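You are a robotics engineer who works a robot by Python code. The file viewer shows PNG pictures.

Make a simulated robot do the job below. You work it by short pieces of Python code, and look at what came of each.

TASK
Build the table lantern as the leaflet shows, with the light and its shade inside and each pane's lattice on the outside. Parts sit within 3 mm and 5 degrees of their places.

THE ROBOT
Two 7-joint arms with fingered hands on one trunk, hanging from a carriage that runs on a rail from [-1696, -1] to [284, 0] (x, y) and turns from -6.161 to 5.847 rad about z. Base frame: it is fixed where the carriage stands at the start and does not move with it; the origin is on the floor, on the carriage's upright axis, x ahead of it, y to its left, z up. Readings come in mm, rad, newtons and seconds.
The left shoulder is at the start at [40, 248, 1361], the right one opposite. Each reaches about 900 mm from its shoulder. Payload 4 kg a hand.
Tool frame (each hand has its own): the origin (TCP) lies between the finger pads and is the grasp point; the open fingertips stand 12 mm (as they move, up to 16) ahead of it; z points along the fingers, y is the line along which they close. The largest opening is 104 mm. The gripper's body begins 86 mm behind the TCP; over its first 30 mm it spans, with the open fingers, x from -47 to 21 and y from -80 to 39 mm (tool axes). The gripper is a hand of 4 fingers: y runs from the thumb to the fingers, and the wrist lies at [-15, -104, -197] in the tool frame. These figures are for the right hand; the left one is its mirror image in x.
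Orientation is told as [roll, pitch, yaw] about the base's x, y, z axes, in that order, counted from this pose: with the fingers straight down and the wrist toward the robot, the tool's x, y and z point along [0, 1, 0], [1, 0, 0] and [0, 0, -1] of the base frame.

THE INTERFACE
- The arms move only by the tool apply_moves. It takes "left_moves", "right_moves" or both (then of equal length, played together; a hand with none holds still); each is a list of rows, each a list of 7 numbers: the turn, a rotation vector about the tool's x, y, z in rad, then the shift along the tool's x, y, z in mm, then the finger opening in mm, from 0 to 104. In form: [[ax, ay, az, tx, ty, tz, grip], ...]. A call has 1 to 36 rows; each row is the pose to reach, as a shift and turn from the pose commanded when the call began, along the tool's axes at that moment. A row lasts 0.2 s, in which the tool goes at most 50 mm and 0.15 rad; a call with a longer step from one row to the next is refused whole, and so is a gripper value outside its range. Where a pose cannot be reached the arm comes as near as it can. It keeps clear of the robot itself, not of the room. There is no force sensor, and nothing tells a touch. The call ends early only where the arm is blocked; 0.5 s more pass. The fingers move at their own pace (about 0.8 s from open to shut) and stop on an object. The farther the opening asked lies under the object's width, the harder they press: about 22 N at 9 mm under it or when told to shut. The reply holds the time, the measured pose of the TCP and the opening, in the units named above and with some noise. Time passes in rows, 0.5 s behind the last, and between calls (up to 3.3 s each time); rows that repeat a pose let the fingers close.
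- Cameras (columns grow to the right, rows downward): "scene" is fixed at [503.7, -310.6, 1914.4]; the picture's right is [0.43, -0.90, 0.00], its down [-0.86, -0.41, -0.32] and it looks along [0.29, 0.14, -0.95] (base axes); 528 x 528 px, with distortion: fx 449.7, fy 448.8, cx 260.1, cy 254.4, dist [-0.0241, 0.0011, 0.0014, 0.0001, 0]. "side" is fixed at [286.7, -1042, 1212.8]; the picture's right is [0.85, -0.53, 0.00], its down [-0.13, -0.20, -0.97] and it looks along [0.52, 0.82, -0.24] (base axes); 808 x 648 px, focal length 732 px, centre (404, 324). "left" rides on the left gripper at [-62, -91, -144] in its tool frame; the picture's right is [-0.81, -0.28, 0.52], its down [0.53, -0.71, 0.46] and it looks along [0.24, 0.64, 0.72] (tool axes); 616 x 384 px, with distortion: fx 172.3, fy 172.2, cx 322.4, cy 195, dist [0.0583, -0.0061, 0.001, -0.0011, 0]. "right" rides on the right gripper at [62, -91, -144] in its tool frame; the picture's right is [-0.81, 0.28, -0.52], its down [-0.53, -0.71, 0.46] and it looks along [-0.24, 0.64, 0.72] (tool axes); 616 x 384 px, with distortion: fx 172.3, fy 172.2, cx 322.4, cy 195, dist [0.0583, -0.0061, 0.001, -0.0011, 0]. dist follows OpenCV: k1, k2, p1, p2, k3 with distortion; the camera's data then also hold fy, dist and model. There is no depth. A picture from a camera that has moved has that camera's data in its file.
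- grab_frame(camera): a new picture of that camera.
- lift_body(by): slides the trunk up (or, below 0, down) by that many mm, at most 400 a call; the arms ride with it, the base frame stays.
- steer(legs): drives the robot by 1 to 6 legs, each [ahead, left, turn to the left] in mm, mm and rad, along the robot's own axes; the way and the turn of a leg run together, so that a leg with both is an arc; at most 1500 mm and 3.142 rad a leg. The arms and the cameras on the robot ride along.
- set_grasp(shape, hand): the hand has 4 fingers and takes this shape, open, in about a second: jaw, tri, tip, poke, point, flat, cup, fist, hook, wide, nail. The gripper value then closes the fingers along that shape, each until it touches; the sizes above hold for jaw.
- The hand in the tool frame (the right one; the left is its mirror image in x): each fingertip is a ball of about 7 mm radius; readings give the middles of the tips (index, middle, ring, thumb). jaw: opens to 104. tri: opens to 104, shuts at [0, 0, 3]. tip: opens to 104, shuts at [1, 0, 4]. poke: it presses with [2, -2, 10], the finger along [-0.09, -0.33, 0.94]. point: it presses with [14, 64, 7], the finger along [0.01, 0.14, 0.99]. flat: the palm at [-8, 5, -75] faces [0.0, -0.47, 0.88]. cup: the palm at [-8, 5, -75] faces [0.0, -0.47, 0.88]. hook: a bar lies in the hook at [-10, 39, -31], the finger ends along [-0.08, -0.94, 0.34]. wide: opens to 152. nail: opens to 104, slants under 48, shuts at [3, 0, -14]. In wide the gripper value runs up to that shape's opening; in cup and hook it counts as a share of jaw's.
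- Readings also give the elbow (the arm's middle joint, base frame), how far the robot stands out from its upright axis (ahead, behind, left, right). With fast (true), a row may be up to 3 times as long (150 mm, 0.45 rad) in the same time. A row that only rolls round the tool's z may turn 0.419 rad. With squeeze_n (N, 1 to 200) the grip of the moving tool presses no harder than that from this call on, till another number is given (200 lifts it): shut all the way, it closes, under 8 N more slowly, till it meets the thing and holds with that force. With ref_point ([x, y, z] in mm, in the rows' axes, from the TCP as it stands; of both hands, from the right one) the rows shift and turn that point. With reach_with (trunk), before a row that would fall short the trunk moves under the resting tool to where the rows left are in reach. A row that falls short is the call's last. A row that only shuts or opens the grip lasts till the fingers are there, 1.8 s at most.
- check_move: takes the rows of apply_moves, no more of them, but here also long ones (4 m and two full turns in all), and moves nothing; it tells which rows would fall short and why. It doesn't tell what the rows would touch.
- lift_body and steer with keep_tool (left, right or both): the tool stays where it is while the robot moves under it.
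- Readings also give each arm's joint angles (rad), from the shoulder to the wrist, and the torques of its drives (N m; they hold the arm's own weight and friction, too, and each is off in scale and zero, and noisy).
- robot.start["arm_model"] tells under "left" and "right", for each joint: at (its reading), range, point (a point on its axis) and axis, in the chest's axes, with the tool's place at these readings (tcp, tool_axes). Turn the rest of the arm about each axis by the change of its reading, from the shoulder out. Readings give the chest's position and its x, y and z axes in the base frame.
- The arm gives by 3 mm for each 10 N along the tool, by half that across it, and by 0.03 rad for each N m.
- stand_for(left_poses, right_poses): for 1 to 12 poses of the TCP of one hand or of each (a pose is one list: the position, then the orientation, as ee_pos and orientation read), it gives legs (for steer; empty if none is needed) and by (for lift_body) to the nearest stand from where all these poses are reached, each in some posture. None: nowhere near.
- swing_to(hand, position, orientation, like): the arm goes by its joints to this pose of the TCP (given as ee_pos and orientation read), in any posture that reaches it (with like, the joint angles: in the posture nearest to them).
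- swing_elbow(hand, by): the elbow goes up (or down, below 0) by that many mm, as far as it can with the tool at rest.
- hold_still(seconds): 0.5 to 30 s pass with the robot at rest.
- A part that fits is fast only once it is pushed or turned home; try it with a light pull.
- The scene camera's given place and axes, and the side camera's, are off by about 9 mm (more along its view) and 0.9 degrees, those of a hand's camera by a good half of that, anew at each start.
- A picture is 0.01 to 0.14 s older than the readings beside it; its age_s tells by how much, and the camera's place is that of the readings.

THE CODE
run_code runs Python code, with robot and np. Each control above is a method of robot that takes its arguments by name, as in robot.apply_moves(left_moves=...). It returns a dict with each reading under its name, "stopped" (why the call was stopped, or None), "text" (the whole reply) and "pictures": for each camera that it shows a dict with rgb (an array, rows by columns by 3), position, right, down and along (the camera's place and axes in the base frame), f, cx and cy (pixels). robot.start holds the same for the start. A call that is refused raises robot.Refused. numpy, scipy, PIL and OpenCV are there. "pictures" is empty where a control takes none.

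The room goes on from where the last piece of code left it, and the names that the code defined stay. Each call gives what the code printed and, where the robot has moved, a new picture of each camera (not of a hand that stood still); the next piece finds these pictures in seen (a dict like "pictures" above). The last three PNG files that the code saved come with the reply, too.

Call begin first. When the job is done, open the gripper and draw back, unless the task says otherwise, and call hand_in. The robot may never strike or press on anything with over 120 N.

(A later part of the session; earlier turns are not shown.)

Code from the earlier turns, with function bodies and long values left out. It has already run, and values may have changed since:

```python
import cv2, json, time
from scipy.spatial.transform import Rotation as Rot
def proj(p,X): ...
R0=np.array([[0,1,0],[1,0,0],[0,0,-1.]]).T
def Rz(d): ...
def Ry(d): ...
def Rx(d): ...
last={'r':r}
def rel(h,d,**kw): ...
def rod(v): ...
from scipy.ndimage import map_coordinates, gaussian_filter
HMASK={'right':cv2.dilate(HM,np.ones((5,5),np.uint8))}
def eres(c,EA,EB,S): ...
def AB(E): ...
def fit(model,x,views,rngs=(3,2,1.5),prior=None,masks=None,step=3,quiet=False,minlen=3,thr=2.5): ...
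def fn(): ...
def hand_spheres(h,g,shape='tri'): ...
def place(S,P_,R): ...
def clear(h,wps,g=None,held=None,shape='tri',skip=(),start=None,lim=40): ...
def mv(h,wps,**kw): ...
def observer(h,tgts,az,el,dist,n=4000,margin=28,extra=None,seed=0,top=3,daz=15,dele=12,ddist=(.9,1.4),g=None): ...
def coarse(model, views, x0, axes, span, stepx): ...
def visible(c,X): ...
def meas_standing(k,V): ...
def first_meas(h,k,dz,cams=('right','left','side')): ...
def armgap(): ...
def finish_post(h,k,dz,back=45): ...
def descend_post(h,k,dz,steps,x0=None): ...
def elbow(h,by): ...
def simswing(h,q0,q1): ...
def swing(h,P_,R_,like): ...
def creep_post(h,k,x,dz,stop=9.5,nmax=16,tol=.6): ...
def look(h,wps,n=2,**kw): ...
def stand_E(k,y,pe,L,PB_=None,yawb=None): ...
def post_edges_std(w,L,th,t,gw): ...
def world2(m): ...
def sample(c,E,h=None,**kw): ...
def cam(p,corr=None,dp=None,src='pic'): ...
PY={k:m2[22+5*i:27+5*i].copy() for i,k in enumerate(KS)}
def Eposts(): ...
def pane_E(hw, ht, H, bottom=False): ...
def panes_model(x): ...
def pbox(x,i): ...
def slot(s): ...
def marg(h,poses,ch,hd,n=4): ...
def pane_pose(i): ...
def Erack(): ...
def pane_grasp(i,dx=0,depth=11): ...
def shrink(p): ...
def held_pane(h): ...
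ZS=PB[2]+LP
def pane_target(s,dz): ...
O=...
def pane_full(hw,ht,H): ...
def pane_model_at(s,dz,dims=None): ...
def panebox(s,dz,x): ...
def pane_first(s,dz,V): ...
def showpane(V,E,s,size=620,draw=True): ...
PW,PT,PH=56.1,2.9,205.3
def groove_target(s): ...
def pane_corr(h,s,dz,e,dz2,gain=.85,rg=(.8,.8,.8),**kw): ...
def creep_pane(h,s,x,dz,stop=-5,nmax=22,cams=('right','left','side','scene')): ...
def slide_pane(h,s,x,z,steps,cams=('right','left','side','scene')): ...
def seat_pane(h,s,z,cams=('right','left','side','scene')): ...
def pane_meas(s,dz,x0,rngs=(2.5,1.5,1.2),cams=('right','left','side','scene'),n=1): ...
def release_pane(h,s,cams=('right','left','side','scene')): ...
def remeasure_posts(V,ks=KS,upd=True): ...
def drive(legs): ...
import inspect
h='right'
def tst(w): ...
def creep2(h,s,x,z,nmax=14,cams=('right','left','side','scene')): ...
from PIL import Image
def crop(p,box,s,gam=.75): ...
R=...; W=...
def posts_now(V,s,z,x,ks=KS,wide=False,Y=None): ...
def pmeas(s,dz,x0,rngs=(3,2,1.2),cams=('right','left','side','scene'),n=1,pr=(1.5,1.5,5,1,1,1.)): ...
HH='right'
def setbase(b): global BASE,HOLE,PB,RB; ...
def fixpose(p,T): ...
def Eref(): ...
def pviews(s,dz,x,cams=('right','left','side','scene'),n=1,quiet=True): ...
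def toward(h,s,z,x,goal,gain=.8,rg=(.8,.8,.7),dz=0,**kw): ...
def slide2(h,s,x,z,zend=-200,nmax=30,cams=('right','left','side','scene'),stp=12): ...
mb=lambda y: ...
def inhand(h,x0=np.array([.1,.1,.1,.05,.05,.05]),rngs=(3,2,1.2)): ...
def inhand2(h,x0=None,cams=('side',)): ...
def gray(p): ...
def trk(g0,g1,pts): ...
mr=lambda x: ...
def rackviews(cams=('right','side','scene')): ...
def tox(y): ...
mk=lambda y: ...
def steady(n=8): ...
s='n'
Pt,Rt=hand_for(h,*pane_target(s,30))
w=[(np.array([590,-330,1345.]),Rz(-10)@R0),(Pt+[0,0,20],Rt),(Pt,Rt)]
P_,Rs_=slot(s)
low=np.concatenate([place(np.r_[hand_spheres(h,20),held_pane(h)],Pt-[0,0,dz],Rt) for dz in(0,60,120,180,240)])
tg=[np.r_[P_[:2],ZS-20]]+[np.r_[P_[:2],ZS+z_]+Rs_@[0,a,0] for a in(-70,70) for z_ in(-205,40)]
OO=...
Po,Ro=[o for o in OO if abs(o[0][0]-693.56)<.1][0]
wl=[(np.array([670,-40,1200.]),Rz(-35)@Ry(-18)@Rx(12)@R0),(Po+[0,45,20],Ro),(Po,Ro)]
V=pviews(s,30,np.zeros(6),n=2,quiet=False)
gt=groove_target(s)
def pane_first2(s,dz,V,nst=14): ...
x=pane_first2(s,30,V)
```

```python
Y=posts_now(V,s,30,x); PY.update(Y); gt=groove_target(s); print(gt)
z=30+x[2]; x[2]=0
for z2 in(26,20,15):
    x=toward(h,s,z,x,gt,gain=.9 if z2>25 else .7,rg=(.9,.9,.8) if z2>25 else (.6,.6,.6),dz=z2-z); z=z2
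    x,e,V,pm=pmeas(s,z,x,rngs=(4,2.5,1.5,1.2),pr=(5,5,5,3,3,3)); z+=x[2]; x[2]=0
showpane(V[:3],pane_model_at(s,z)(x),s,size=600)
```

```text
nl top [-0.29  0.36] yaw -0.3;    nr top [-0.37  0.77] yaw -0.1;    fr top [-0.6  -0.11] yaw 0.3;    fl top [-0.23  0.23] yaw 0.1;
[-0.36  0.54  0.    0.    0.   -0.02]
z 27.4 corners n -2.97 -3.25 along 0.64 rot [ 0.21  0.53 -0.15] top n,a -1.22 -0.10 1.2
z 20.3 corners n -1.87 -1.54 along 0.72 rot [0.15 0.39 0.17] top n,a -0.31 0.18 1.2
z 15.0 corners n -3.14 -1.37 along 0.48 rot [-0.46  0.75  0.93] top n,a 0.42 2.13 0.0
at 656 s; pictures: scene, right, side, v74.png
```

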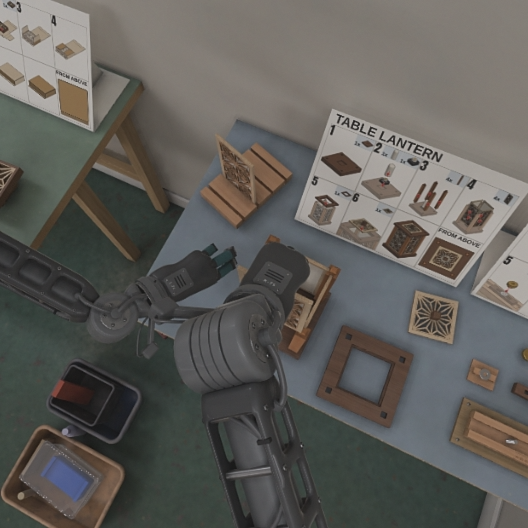

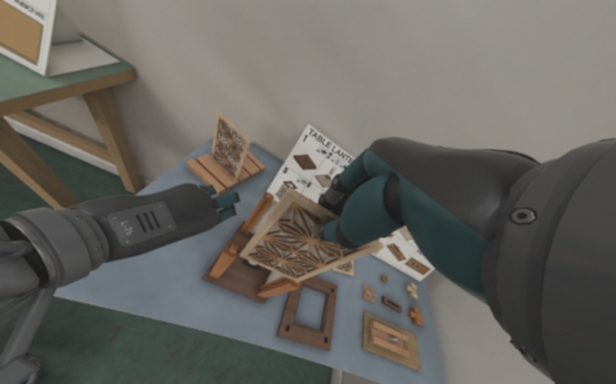

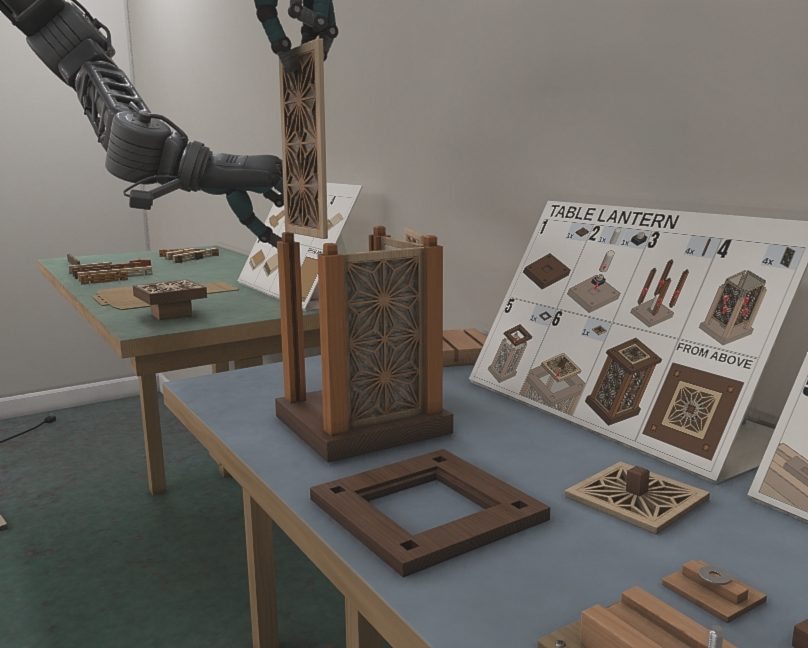

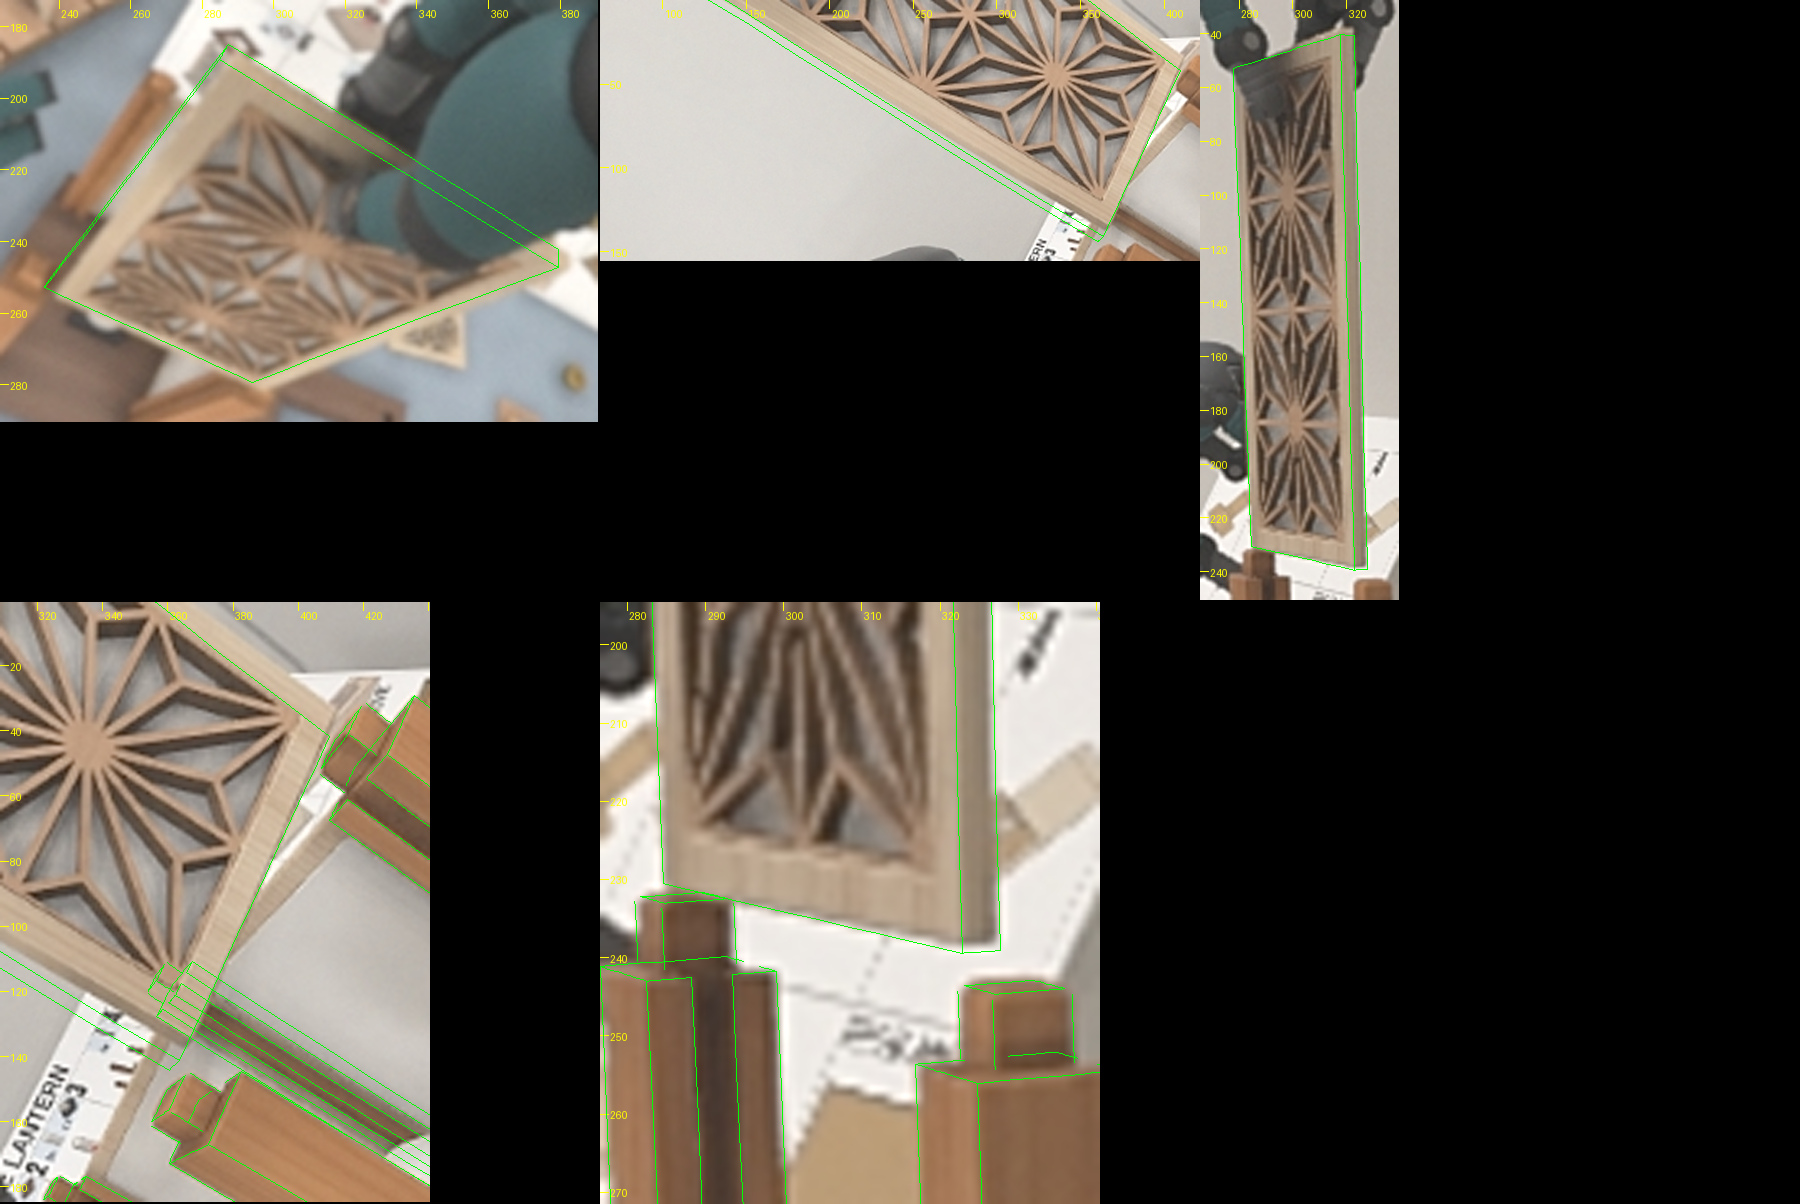

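```python
import time
def score(E,V,cs=None):
    EA,EB=AB(E); sc=0
    for p in V:
        c=cam(p); S=sample(c,E,p['h'],rng=1.5,step=3,minlen=3,thr=2.5,mask=p.get('mask'))
        if len(S[0]): sc+=np.sum(np.exp(-(eres(c,EA,EB,S)/.45)**2))
    return sc
def mfit(pm,x0,V,pr,d=3.,full=False):
    k=np.degrees(1/200); res=[]
    st=[[0,0,0,0,0,0],[0,d,0,d*k*.6,0,0],[0,-d,0,-d*k*.6,0,0],[d,0,0,0,-d*k*.6,0],[-d,0,0,0,d*k*.6,0],[0,0,0,0,0,2],[0,0,0,0,0,-2]]
    for a in st:
        x=fit(pm,np.array(x0)+a+.003,V,rngs=(3.5,2,1.3),quiet=True,prior=np.array(pr),step=4); res.append((score(pm(x),V),x))
    res.sort(key=lambda a:-a[0])
    if full:
        for a in res: print(round(a[0]),a[1])
    x=fit(pm,res[0][1],V,rngs=(2,1.2),quiet=True,prior=np.array(pr)); return x,score(pm(x),V)
def pmeas(s,dz,x0,rngs=None,cams=('right','left','side','scene'),n=1,pr=(5,5,5,3,3,3.),V=None):
    V=V or pviews(s,dz,x0,cams,n); pm=pane_model_at(s,dz)
    x,sc=mfit(pm,x0,V,pr); e=x-groove_target(s)
    print('z %.1f'%(dz+x[2]),'corners n %.2f %.2f'%(e[0]-54*np.radians(e[5]),e[0]+54*np.radians(e[5])),'along %.2f'%e[1],'rot',e[3:],'top n,a %.2f %.2f'%(e[0]+PH*np.radians(e[4]),e[1]-PH*np.radians(e[3])),'open',last['r'][HH+'_opening'],'score',round(sc)); return x,e,V,pm
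t0=time.time(); pm=pane_model_at(s,z); x,sc=mfit(pm,x,V,(5,5,5,3,3,3),full=True); print(x,sc,time.time()-t0)
showpane(V[:3],pm(x),s,size=600)
```

```text
306 [-3.93 -1.74  0.03 -1.51  1.28  0.85]
306 [-3.93 -1.74  0.03 -1.51  1.28  0.85]
306 [-3.93 -1.74  0.03 -1.51  1.28  0.85]
306 [-3.93 -1.74  0.03 -1.51  1.28  0.85]
262 [-1.02 -1.65 -0.78 -1.53  1.25  3.63]
218 [-1.64  3.22 -0.16  0.24  0.4   0.94]
218 [-1.59  3.31 -0.11  0.28  0.38  0.94]
[-3.92 -1.77  0.01 -1.52  1.27  0.83] 305.87251230542813 7.905093669891357
at 656 s; pictures: v75.png
```

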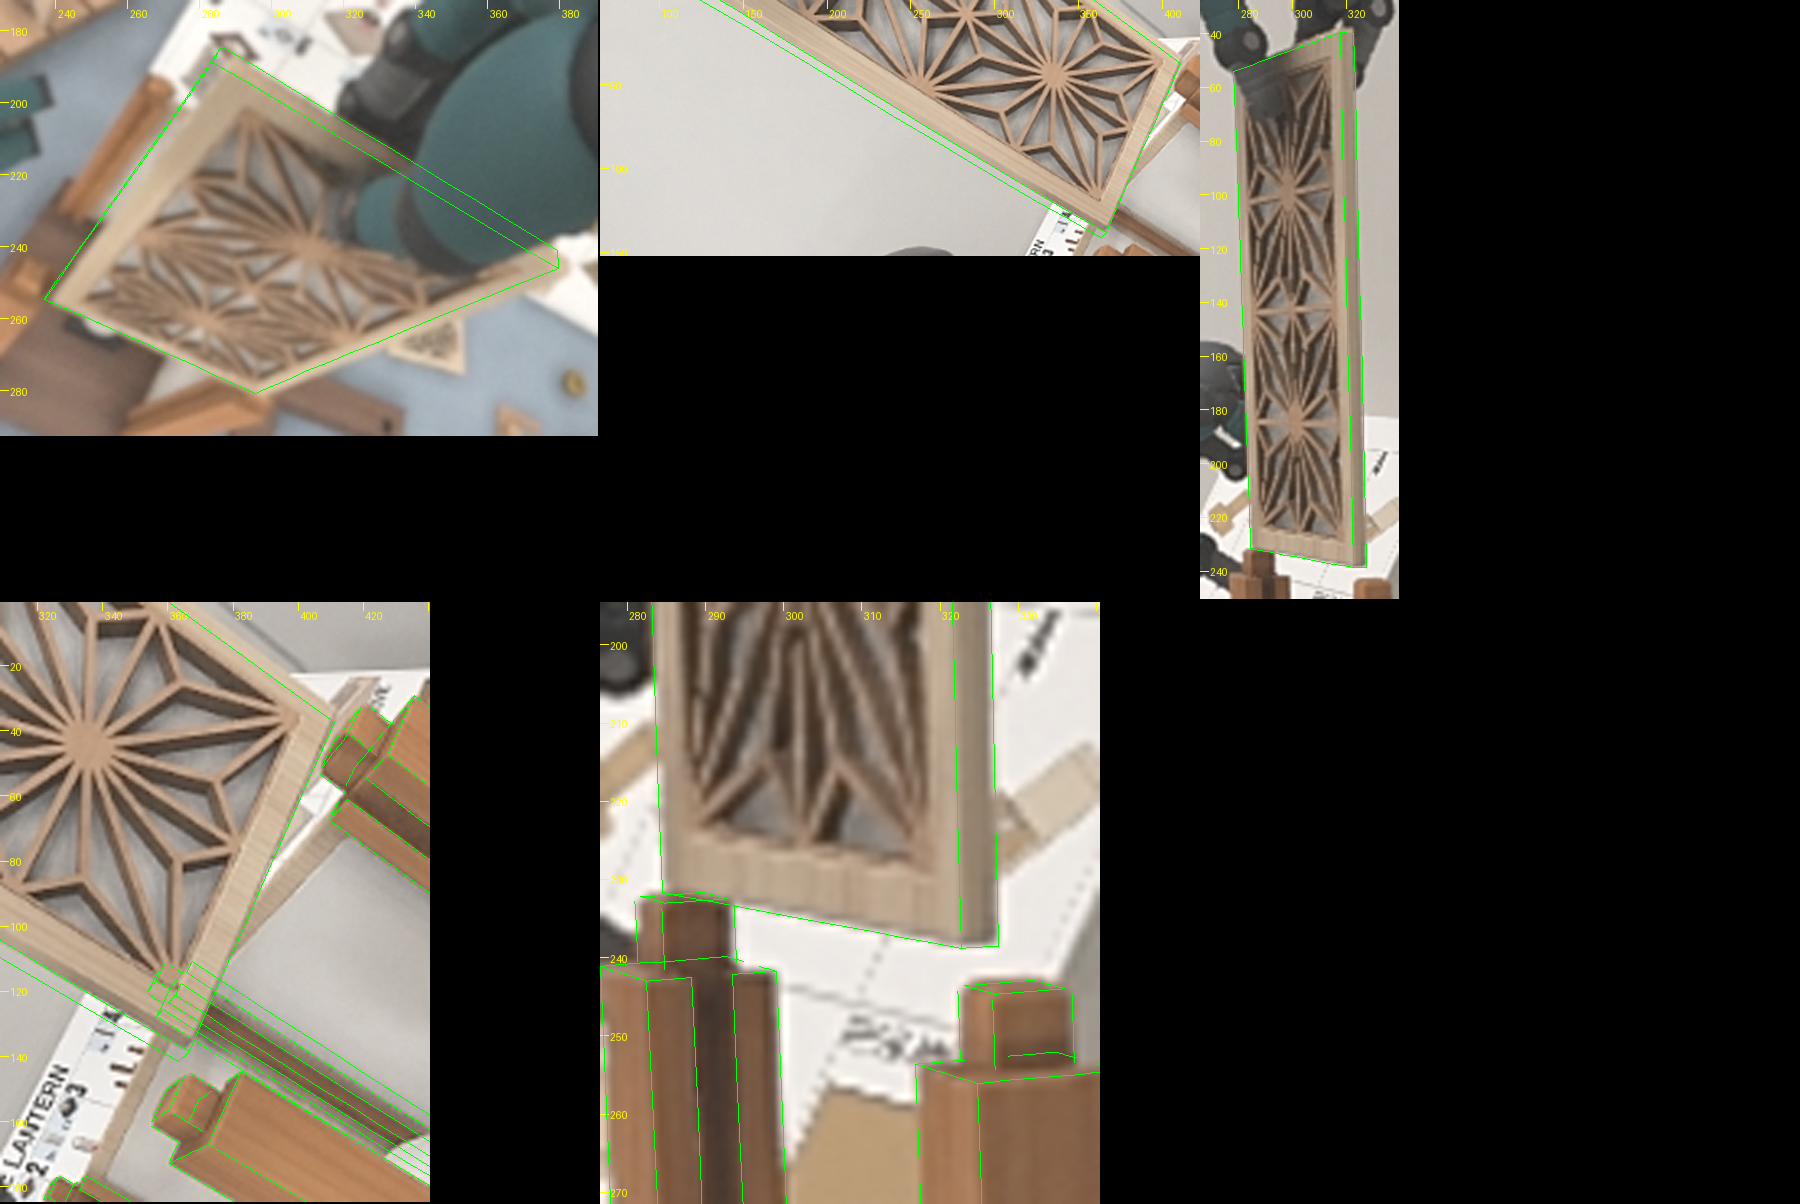

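```python
from scipy.ndimage import map_coordinates
def cem(E0,pose,V,y0,sd,N=1500,it=6,step=7,seed=0):
    # E0: edges in the object's frame; pose(Y)->(P[N,3],R[N,3,3])
    rs=np.random.RandomState(seed); y0=np.array(y0,float); sd=np.array(sd,float); P1,R1=pose(y0[None]); P1,R1=P1[0],R1[0]; D=[]
    for p in V:
        c=cam(p); X=[];T=[]
        for A,B,n1,n2 in E0:
            v=c['position']-(P1+R1@(A+B)/2)
            if max(v@R1@n1,v@R1@n2)<=0: continue
            L=np.linalg.norm(B-A); k=int(L/step)
            if k<2: continue
            t=(np.arange(k)+.5)/k; X.append(A+t[:,None]*(B-A)); T.append(np.repeat(((B-A)/L)[None],k,0))
        X=np.concatenate(X); T=np.concatenate(T); W=X@R1.T+P1; u=proj(c,W); H_,W_=c['rgb'].shape[:2]
        ok=(u[:,0]>3)&(u[:,0]<W_-4)&(u[:,1]>3)&(u[:,1]<H_-4)&visible(c,W)&((W-c['position'])@c['along']>20)
        if p['h'] in HMASK: ok&=~HMASK[p['h']][np.clip(u[:,1].astype(int),0,H_-1),np.clip(u[:,0].astype(int),0,W_-1)]
        if ok.sum()<5: continue
        d=proj(c,W+T@R1.T*.1)-u; d/=np.linalg.norm(d,axis=1)[:,None]; nrm=np.c_[-d[:,1],d[:,0]][ok]
        G=[np.gradient(gaussian_filter(np.log(c['rgbf']+12.),(sg,sg,0)),axis=(0,1)) for sg in(1.1,.6)]
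        D.append((c,X[ok],nrm,G))
    mu=y0.copy(); C=np.diag(sd**2); best=None
    for k in range(it):
        Y=rs.multivariate_normal(mu,C,N*(3 if k==0 else 1)); Y[0]=mu; P,R=pose(Y); sc=np.zeros(len(Y))
        for c,X,nrm,G in D:
            u=proj(c,(np.einsum('nij,mj->nmi',R,X)+P[:,None]).reshape(-1,3)).astype(np.float32).reshape(len(Y),-1,2); g=G[int(k>=2)]
            gx=cv2.remap(g[1].astype(np.float32),u[...,0],u[...,1],cv2.INTER_LINEAR); gy=cv2.remap(g[0].astype(np.float32),u[...,0],u[...,1],cv2.INTER_LINEAR)
            a=np.linalg.norm(gx*nrm[None,:,:1]+gy*nrm[None,:,1:],axis=2); b=np.linalg.norm(-gx*nrm[None,:,1:]+gy*nrm[None,:,:1],axis=2)
            sc+=(np.sqrt(np.maximum(a-b,0))).sum(1)
        o=np.argsort(-sc)[:40]; mu=Y[o[:12]].mean(0) if k>1 else Y[o].mean(0); C=np.cov(Y[o].T)*1.3+np.diag((sd*.02)**2); best=Y[o[0]]
    return best,sc[o[0]]
def pane_cem(s,dz,x0,V,sd=(3,3,2,2,2,1),E0=None):
    P_,Rs_=slot(s); P0=np.r_[P_[:2],ZS+dz]
    def tox(Y): return np.c_[Y[:,0],Y[:,1],Y[:,5],np.degrees((Y[:,1]-Y[:,4])/200),-np.degrees((Y[:,0]-Y[:,3])/200),Y[:,2]]
    def pose(Y): X=tox(Y); return P0+X[:,:3]@Rs_.T,Rs_@Rot.from_rotvec(np.radians(X[:,3:])).as_matrix()
    y0=[x0[0],x0[1],x0[5],x0[0]+200*np.radians(x0[4]),x0[1]-200*np.radians(x0[3]),x0[2]]
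    y,sc=cem(E0 or pane_full(PW,PT,PH),pose,V,y0,sd); return tox(y[None])[0],sc
t0=time.time()
for sd_ in range(1):
    xc,sc=pane_cem(s,z,gt,V,sd=(4,4,2.5,2.5,2.5,1)); print(xc,sc,time.time()-t0)
x=fit(pm,xc,V,rngs=(1.5,1.2)); print(score(pm(x),V))
P_,Rs_=slot(s); R=Rs_@rod(np.radians(x[3:])); O=np.r_[P_[:2],ZS+z]+Rs_@x[:3]
aa,zz=np.meshgrid(np.arange(-62,62,.2),np.arange(60,-6,-.2)); W=O+np.c_[np.full(aa.size,-PT),aa.ravel(),zz.ravel()]@R.T; c=cam(V[1]); u=proj(c,W).astype(np.float32).reshape(*aa.shape,2)
im=cv2.remap(c['rgbf'].astype(np.float32),u[...,0],u[...,1],cv2.INTER_CUBIC); g_=im.mean(2)
Image.fromarray(np.clip(im*1.6,0,255).astype(np.uint8)).resize((1240,660)).save(fn())
showpane(V[:3],pm(x),s,size=600)
```

```text
Traceback (most recent call last):
  File "code144", line 39, in <module>
    xc,sc=pane_cem(s,z,gt,V,sd=(4,4,2.5,2.5,2.5,1)); print(xc,sc,time.time()-t0)
          ~~~~~~~~^^^^^^^^^^^^^^^^^^^^^^^^^^^^^^^^^
  File "code144", line 36, in pane_cem
    y,sc=cem(E0 or pane_full(PW,PT,PH),pose,V,y0,sd); return tox(y[None])[0],sc
         ~~~^^^^^^^^^^^^^^^^^^^^^^^^^^^^^^^^^^^^^^^^
  File "code144", line 16, in cem
    if p['h'] in HMASK: ok&=~HMASK[p['h']][np.clip(u[:,1].astype(int),0,H_-1),np.clip(u[:,0].astype(int),0,W_-1)]
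                        ^^^^^^^^^^^^^^^^^^^^^^^^^^^^^^^^^^^^^^^^^^^^^^^^^^^^^^^^^^^^^^^^^^^^^^^^^^^^^^^^^^^^^^^^^
numpy._core._exceptions._UFuncOutputCastingError: Cannot cast ufunc 'bitwise_and' output from dtype('uint8') to dtype('bool') with casting rule 'same_kind'
at 656 s; pictures: none, as the robot has not moved
```

```python
src=inspect.getsource(cem).replace("ok&=~HMASK[p['h']][","ok&=0==HMASK[p['h']][")
exec(src)
t0=time.time()
xc,sc=pane_cem(s,z,gt,V,sd=(4,4,2.5,2.5,2.5,1)); print(xc,sc,time.time()-t0)
x=fit(pm,xc,V,rngs=(1.5,1.2)); print(score(pm(x),V))
P_,Rs_=slot(s); R=Rs_@rod(np.radians(x[3:])); O=np.r_[P_[:2],ZS+z]+Rs_@x[:3]
aa,zz=np.meshgrid(np.arange(-62,62,.2),np.arange(60,-6,-.2)); W=O+np.c_[np.full(aa.size,-PT),aa.ravel(),zz.ravel()]@R.T; c=cam(V[1]); u=proj(c,W).astype(np.float32).reshape(*aa.shape,2)
im=cv2.remap(c['rgbf'].astype(np.float32),u[...,0],u[...,1],cv2.INTER_CUBIC); g_=im.mean(2)
Image.fromarray(np.clip(im*1.6,0,255).astype(np.uint8)).resize((1240,660)).save(fn())
showpane(V[:3],pm(x),s,size=600)
```

```text
[-5.03 -4.44  0.62 -1.28  1.16  0.7 ] 125.52146514684551 2.708960771560669
fit [-5.02 -4.45  0.72 -1.32  1.24  0.79] sd [0.04 0.05 0.05 0.02 0.02 0.02] n [93, 237, 209, 22] med 0.21
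363.4381232414608
at 656 s; pictures: v76.png, v77.png
```

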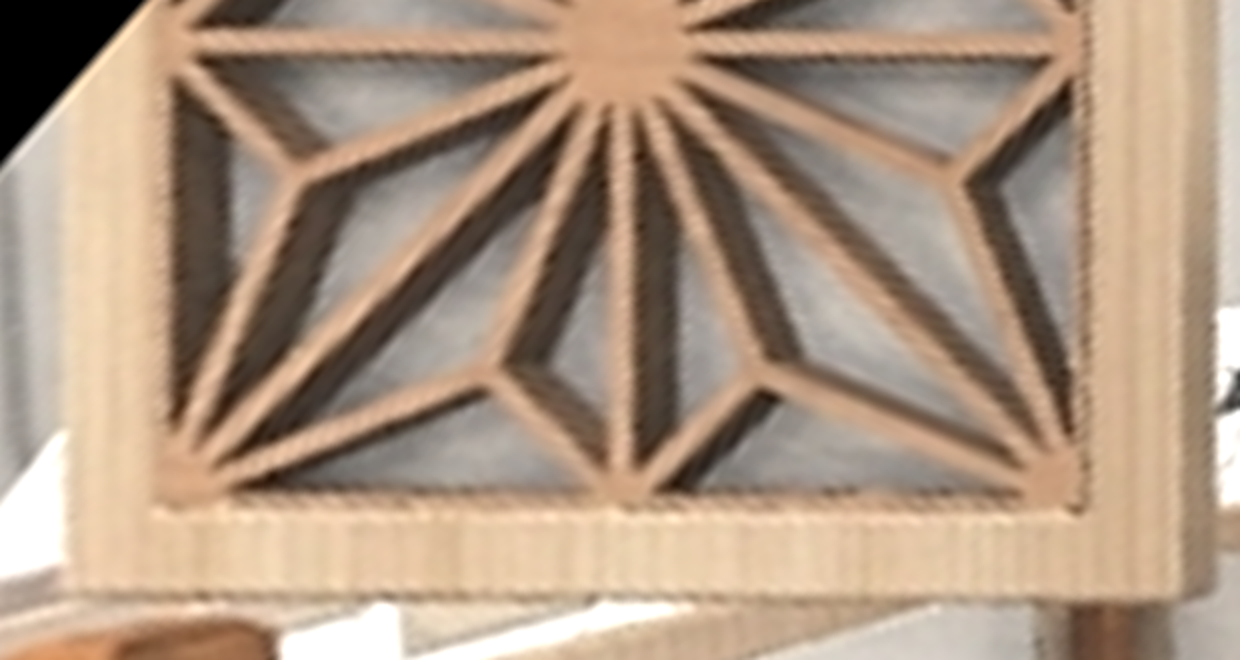

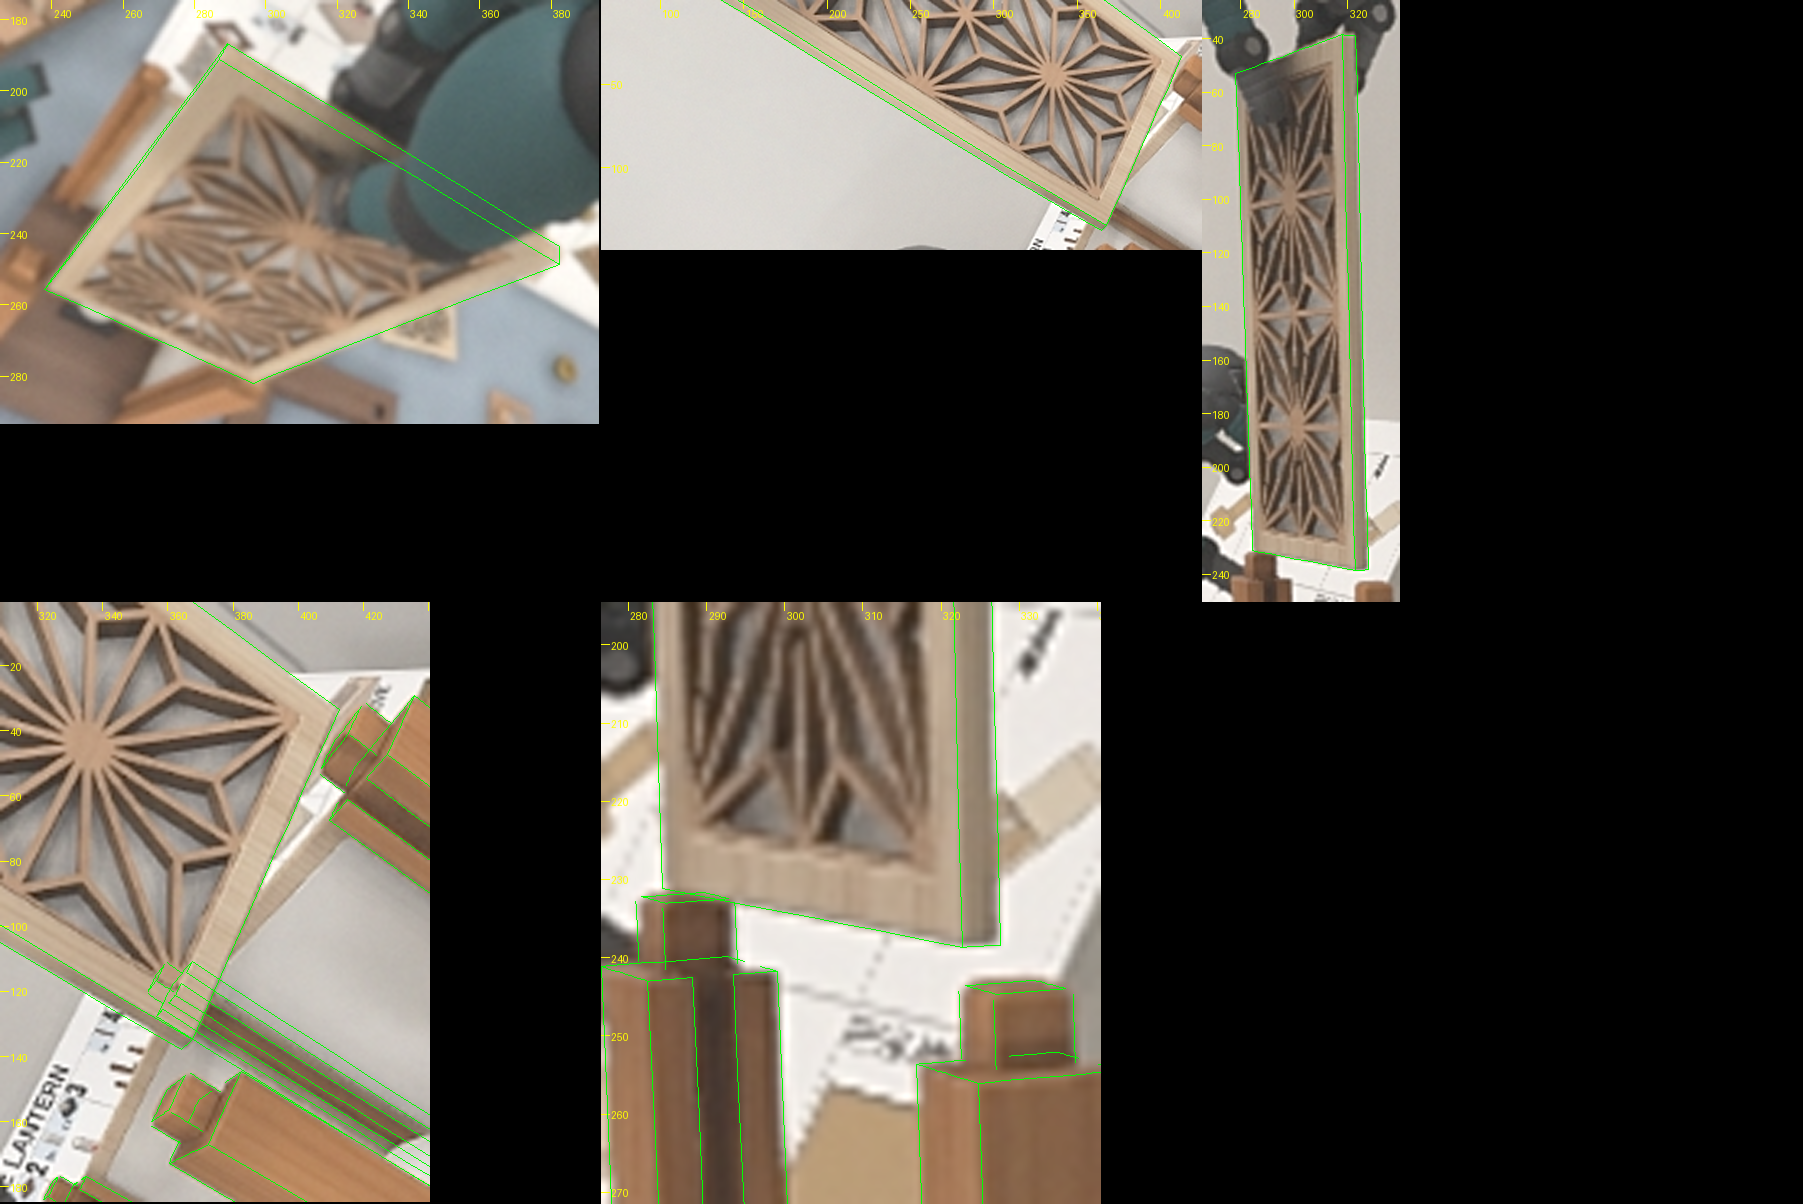

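```python
XN=np.array([-1.,0,0])
def pane_in(): 
    a=45.3; return [(np.array([-PT,u,14.]),np.array([-PT,u,PH-14]),XN,XN) for u in(-a,a)]+[(np.array([-PT,-40,v]),np.array([-PT,40,v]),XN,XN) for v in(10.6,PH-10.6)]
def pmeas(s,dz,x0,rngs=None,cams=('right','left','side','scene'),n=1,pr=(5,5,5,3,3,3.),V=None,sd=(2.5,2.5,1.5,1.5,1.5,1)):
    V=V or pviews(s,dz,x0,cams,n); pm=pane_model_at(s,dz)
    xc,sc=pane_cem(s,dz,x0,V,sd=sd,E0=pane_full(PW,PT,PH)+pane_in())
    x=fit(pm,xc,V,rngs=(1.5,1.2),quiet=True,prior=np.array(pr)); e=x-groove_target(s)
    print('z %.1f'%(dz+x[2]),'corners n %.2f %.2f'%(e[0]-54*np.radians(e[5]),e[0]+54*np.radians(e[5])),'along %.2f'%e[1],'rot',e[3:],'top %.1f %.1f'%(e[0]+PH*np.radians(e[4]),e[1]-PH*np.radians(e[3])),'open',last['r'][HH+'_opening'],'sc',round(score(pm(x),V)),'dc',(x-xc)[:2].round(1)); return x,e,V,pm
z+=x[2]; x[2]=0
for z2 in(16,15,14.5):
    x=toward(h,s,z,x,gt,gain=.75,rg=(.7,.7,.7),dz=z2-z); z=z2
    x,e,V,pm=pmeas(s,z,x); z+=x[2]; x[2]=0
showpane(V[:3],pane_model_at(s,z)(x),s,size=600)
```

```text
z 15.5 corners n -1.35 -0.79 along -1.99 rot [-0.83  0.3   0.29] top 0.0 1.0 open 0.0 sc 367 dc [-0.5  0.3]
z 15.3 corners n 0.26 -0.13 along -0.39 rot [-0.18  0.08 -0.2 ] top 0.3 0.2 open 0.0 sc 361 dc [-0.2  0.3]
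z 15.4 corners n 0.81 0.48 along -0.07 rot [ 0.1  -0.3  -0.18] top -0.4 -0.4 open 0.0 sc 362 dc [-0.4  0.3]
at 659 s; pictures: scene, side, v78.png
```

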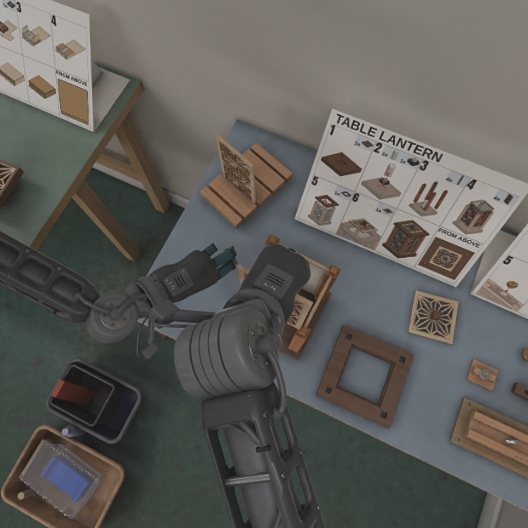

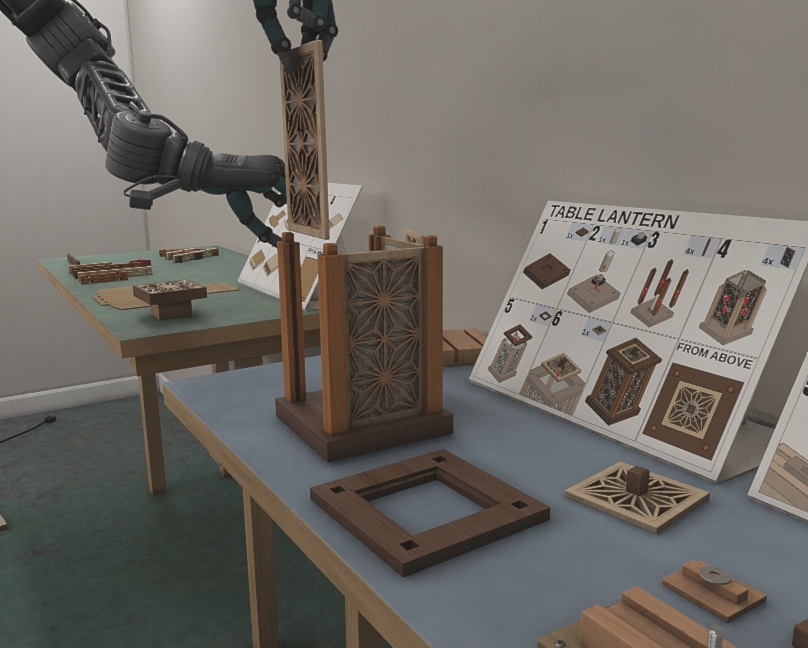

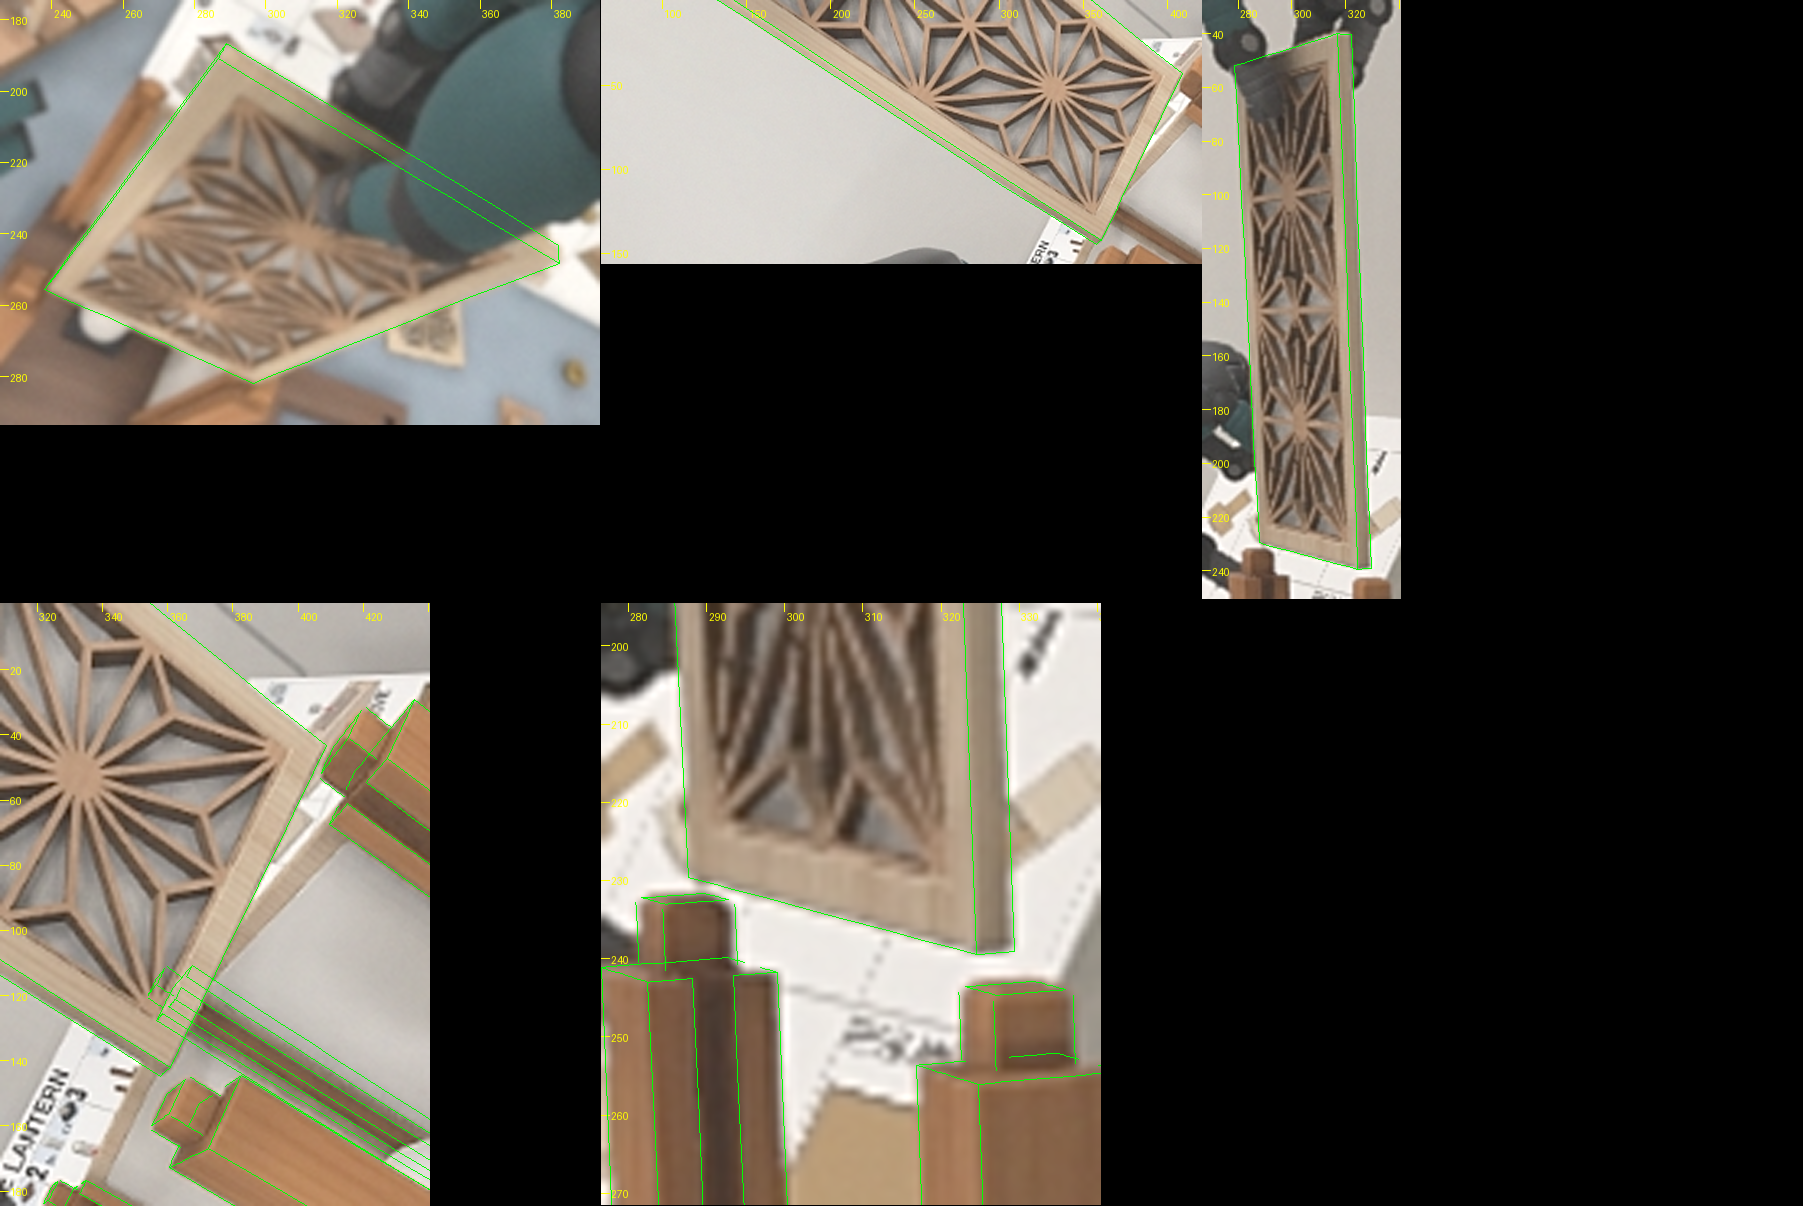

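```python
def creep3(h,s,x,z,nmax=14,cams=('right','left','side','scene')):
    gt=groove_target(s)
    for i in range(nmax):
        e=x-gt; n=abs(e[0])+54*abs(np.radians(e[5])); a=abs(e[1])
        if n<.5 and a<.8 and z<3.6:
            rel(h,[0,0,-(z+2.8)],v=3,hold=1,quiet=True)
            x,e,V,pm=pmeas(s,-2,x,cams=cams,sd=(1.5,1.5,1,1,1,1.5)); z=-2+x[2]; x[2]=0
            if z<-1.0: print('in'); return x,V,pm,z,True
            print('miss'); rel(h,[0,0,4.5],v=3,hold=1,quiet=True); z2=2
        else:
            z2=2.3 if (z<11 or (a<1.2 and n<2.5)) else max(z-3,14); z2=max(z2,z-6.5)
            big=np.abs(e[3:5]).max()>.5
            x=toward(h,s,z,x,gt,gain=.75 if max(n,a)>1.2 else .6,rg=(.6*big,.6*big,.7 if abs(e[5])>.12 else 0),dz=z2-z,v=2.2)
        x,e,V,pm=pmeas(s,z2,x,cams=cams); z=z2+x[2]; x[2]=0
    return x,V,pm,z,False
x,V,pm,z,ok=creep3(h,s,x,z)
if ok:
    LOCK={'left':V[1]['true']}; GOODP=['fl','fr']
    x,V,pm,z,Y=slide2(h,s,x,z,zend=-40,nmax=7,stp=10)
showpane(V[:3],pane_model_at(s,z)(x),s,size=600)
```

```text
z 7.5 corners n 0.06 0.30 along -0.63 rot [-0.09 -0.24  0.13] top -0.7 -0.3 open 0.0 sc 367 dc [-0.3  0.6]
z 2.9 corners n 0.26 0.49 along -1.27 rot [-0.05 -0.21  0.12] top -0.4 -1.1 open 0.0 sc 368 dc [-0.2  0.4]
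z 2.6 corners n -0.15 0.05 along -0.39 rot [-0.1  -0.23  0.11] top -0.9 -0.0 open 0.0 sc 360 dc [-0.2  0.3]
z -3.3 corners n 0.10 0.30 along -0.15 rot [-0.07 -0.16  0.1 ] top -0.4 0.1 open 0.0 sc 348 dc [-0.1  0.2]
in
z -12.7 corners n 0.19 0.36 along -0.15 rot [-0.11 -0.15  0.09] top -0.2 0.2 open 0.0 sc 355 dc [-0.1  0.5]
    nl top [-0.23  0.45] yaw -0.2;    nr top [-0.3   0.76] yaw -0.2;
z -23.0 corners n -0.09 0.12 along 0.58 rot [-0.19 -0.3   0.11] top -1.1 1.3 open 0.0 sc 344 dc [-0.3  0.4]
    nl top [-0.2   0.43] yaw -0.2;    nr top [-0.32  0.77] yaw -0.2;
z -33.6 corners n -0.04 0.27 along 0.08 rot [-0.12 -0.14  0.16] top -0.4 0.5 open 0.0 sc 307 dc [-0.3  0.8]
    nl top [-0.2   0.37] yaw -0.3;    nr top [-0.37  0.8 ] yaw -0.1;
z -39.7 corners n -1.34 0.60 along 3.69 rot [ 0.96 -0.45  1.03] top -2.0 0.3 open 0.9 sc 307 dc [-0.3  0.8]
    nl top [-1.5  4.3] yaw -0.2;    nr top [-0.16  0.87] yaw -0.1;
STOP lag 0.3 spread 3.3
at 666 s; pictures: scene, right, side, v79.png
```

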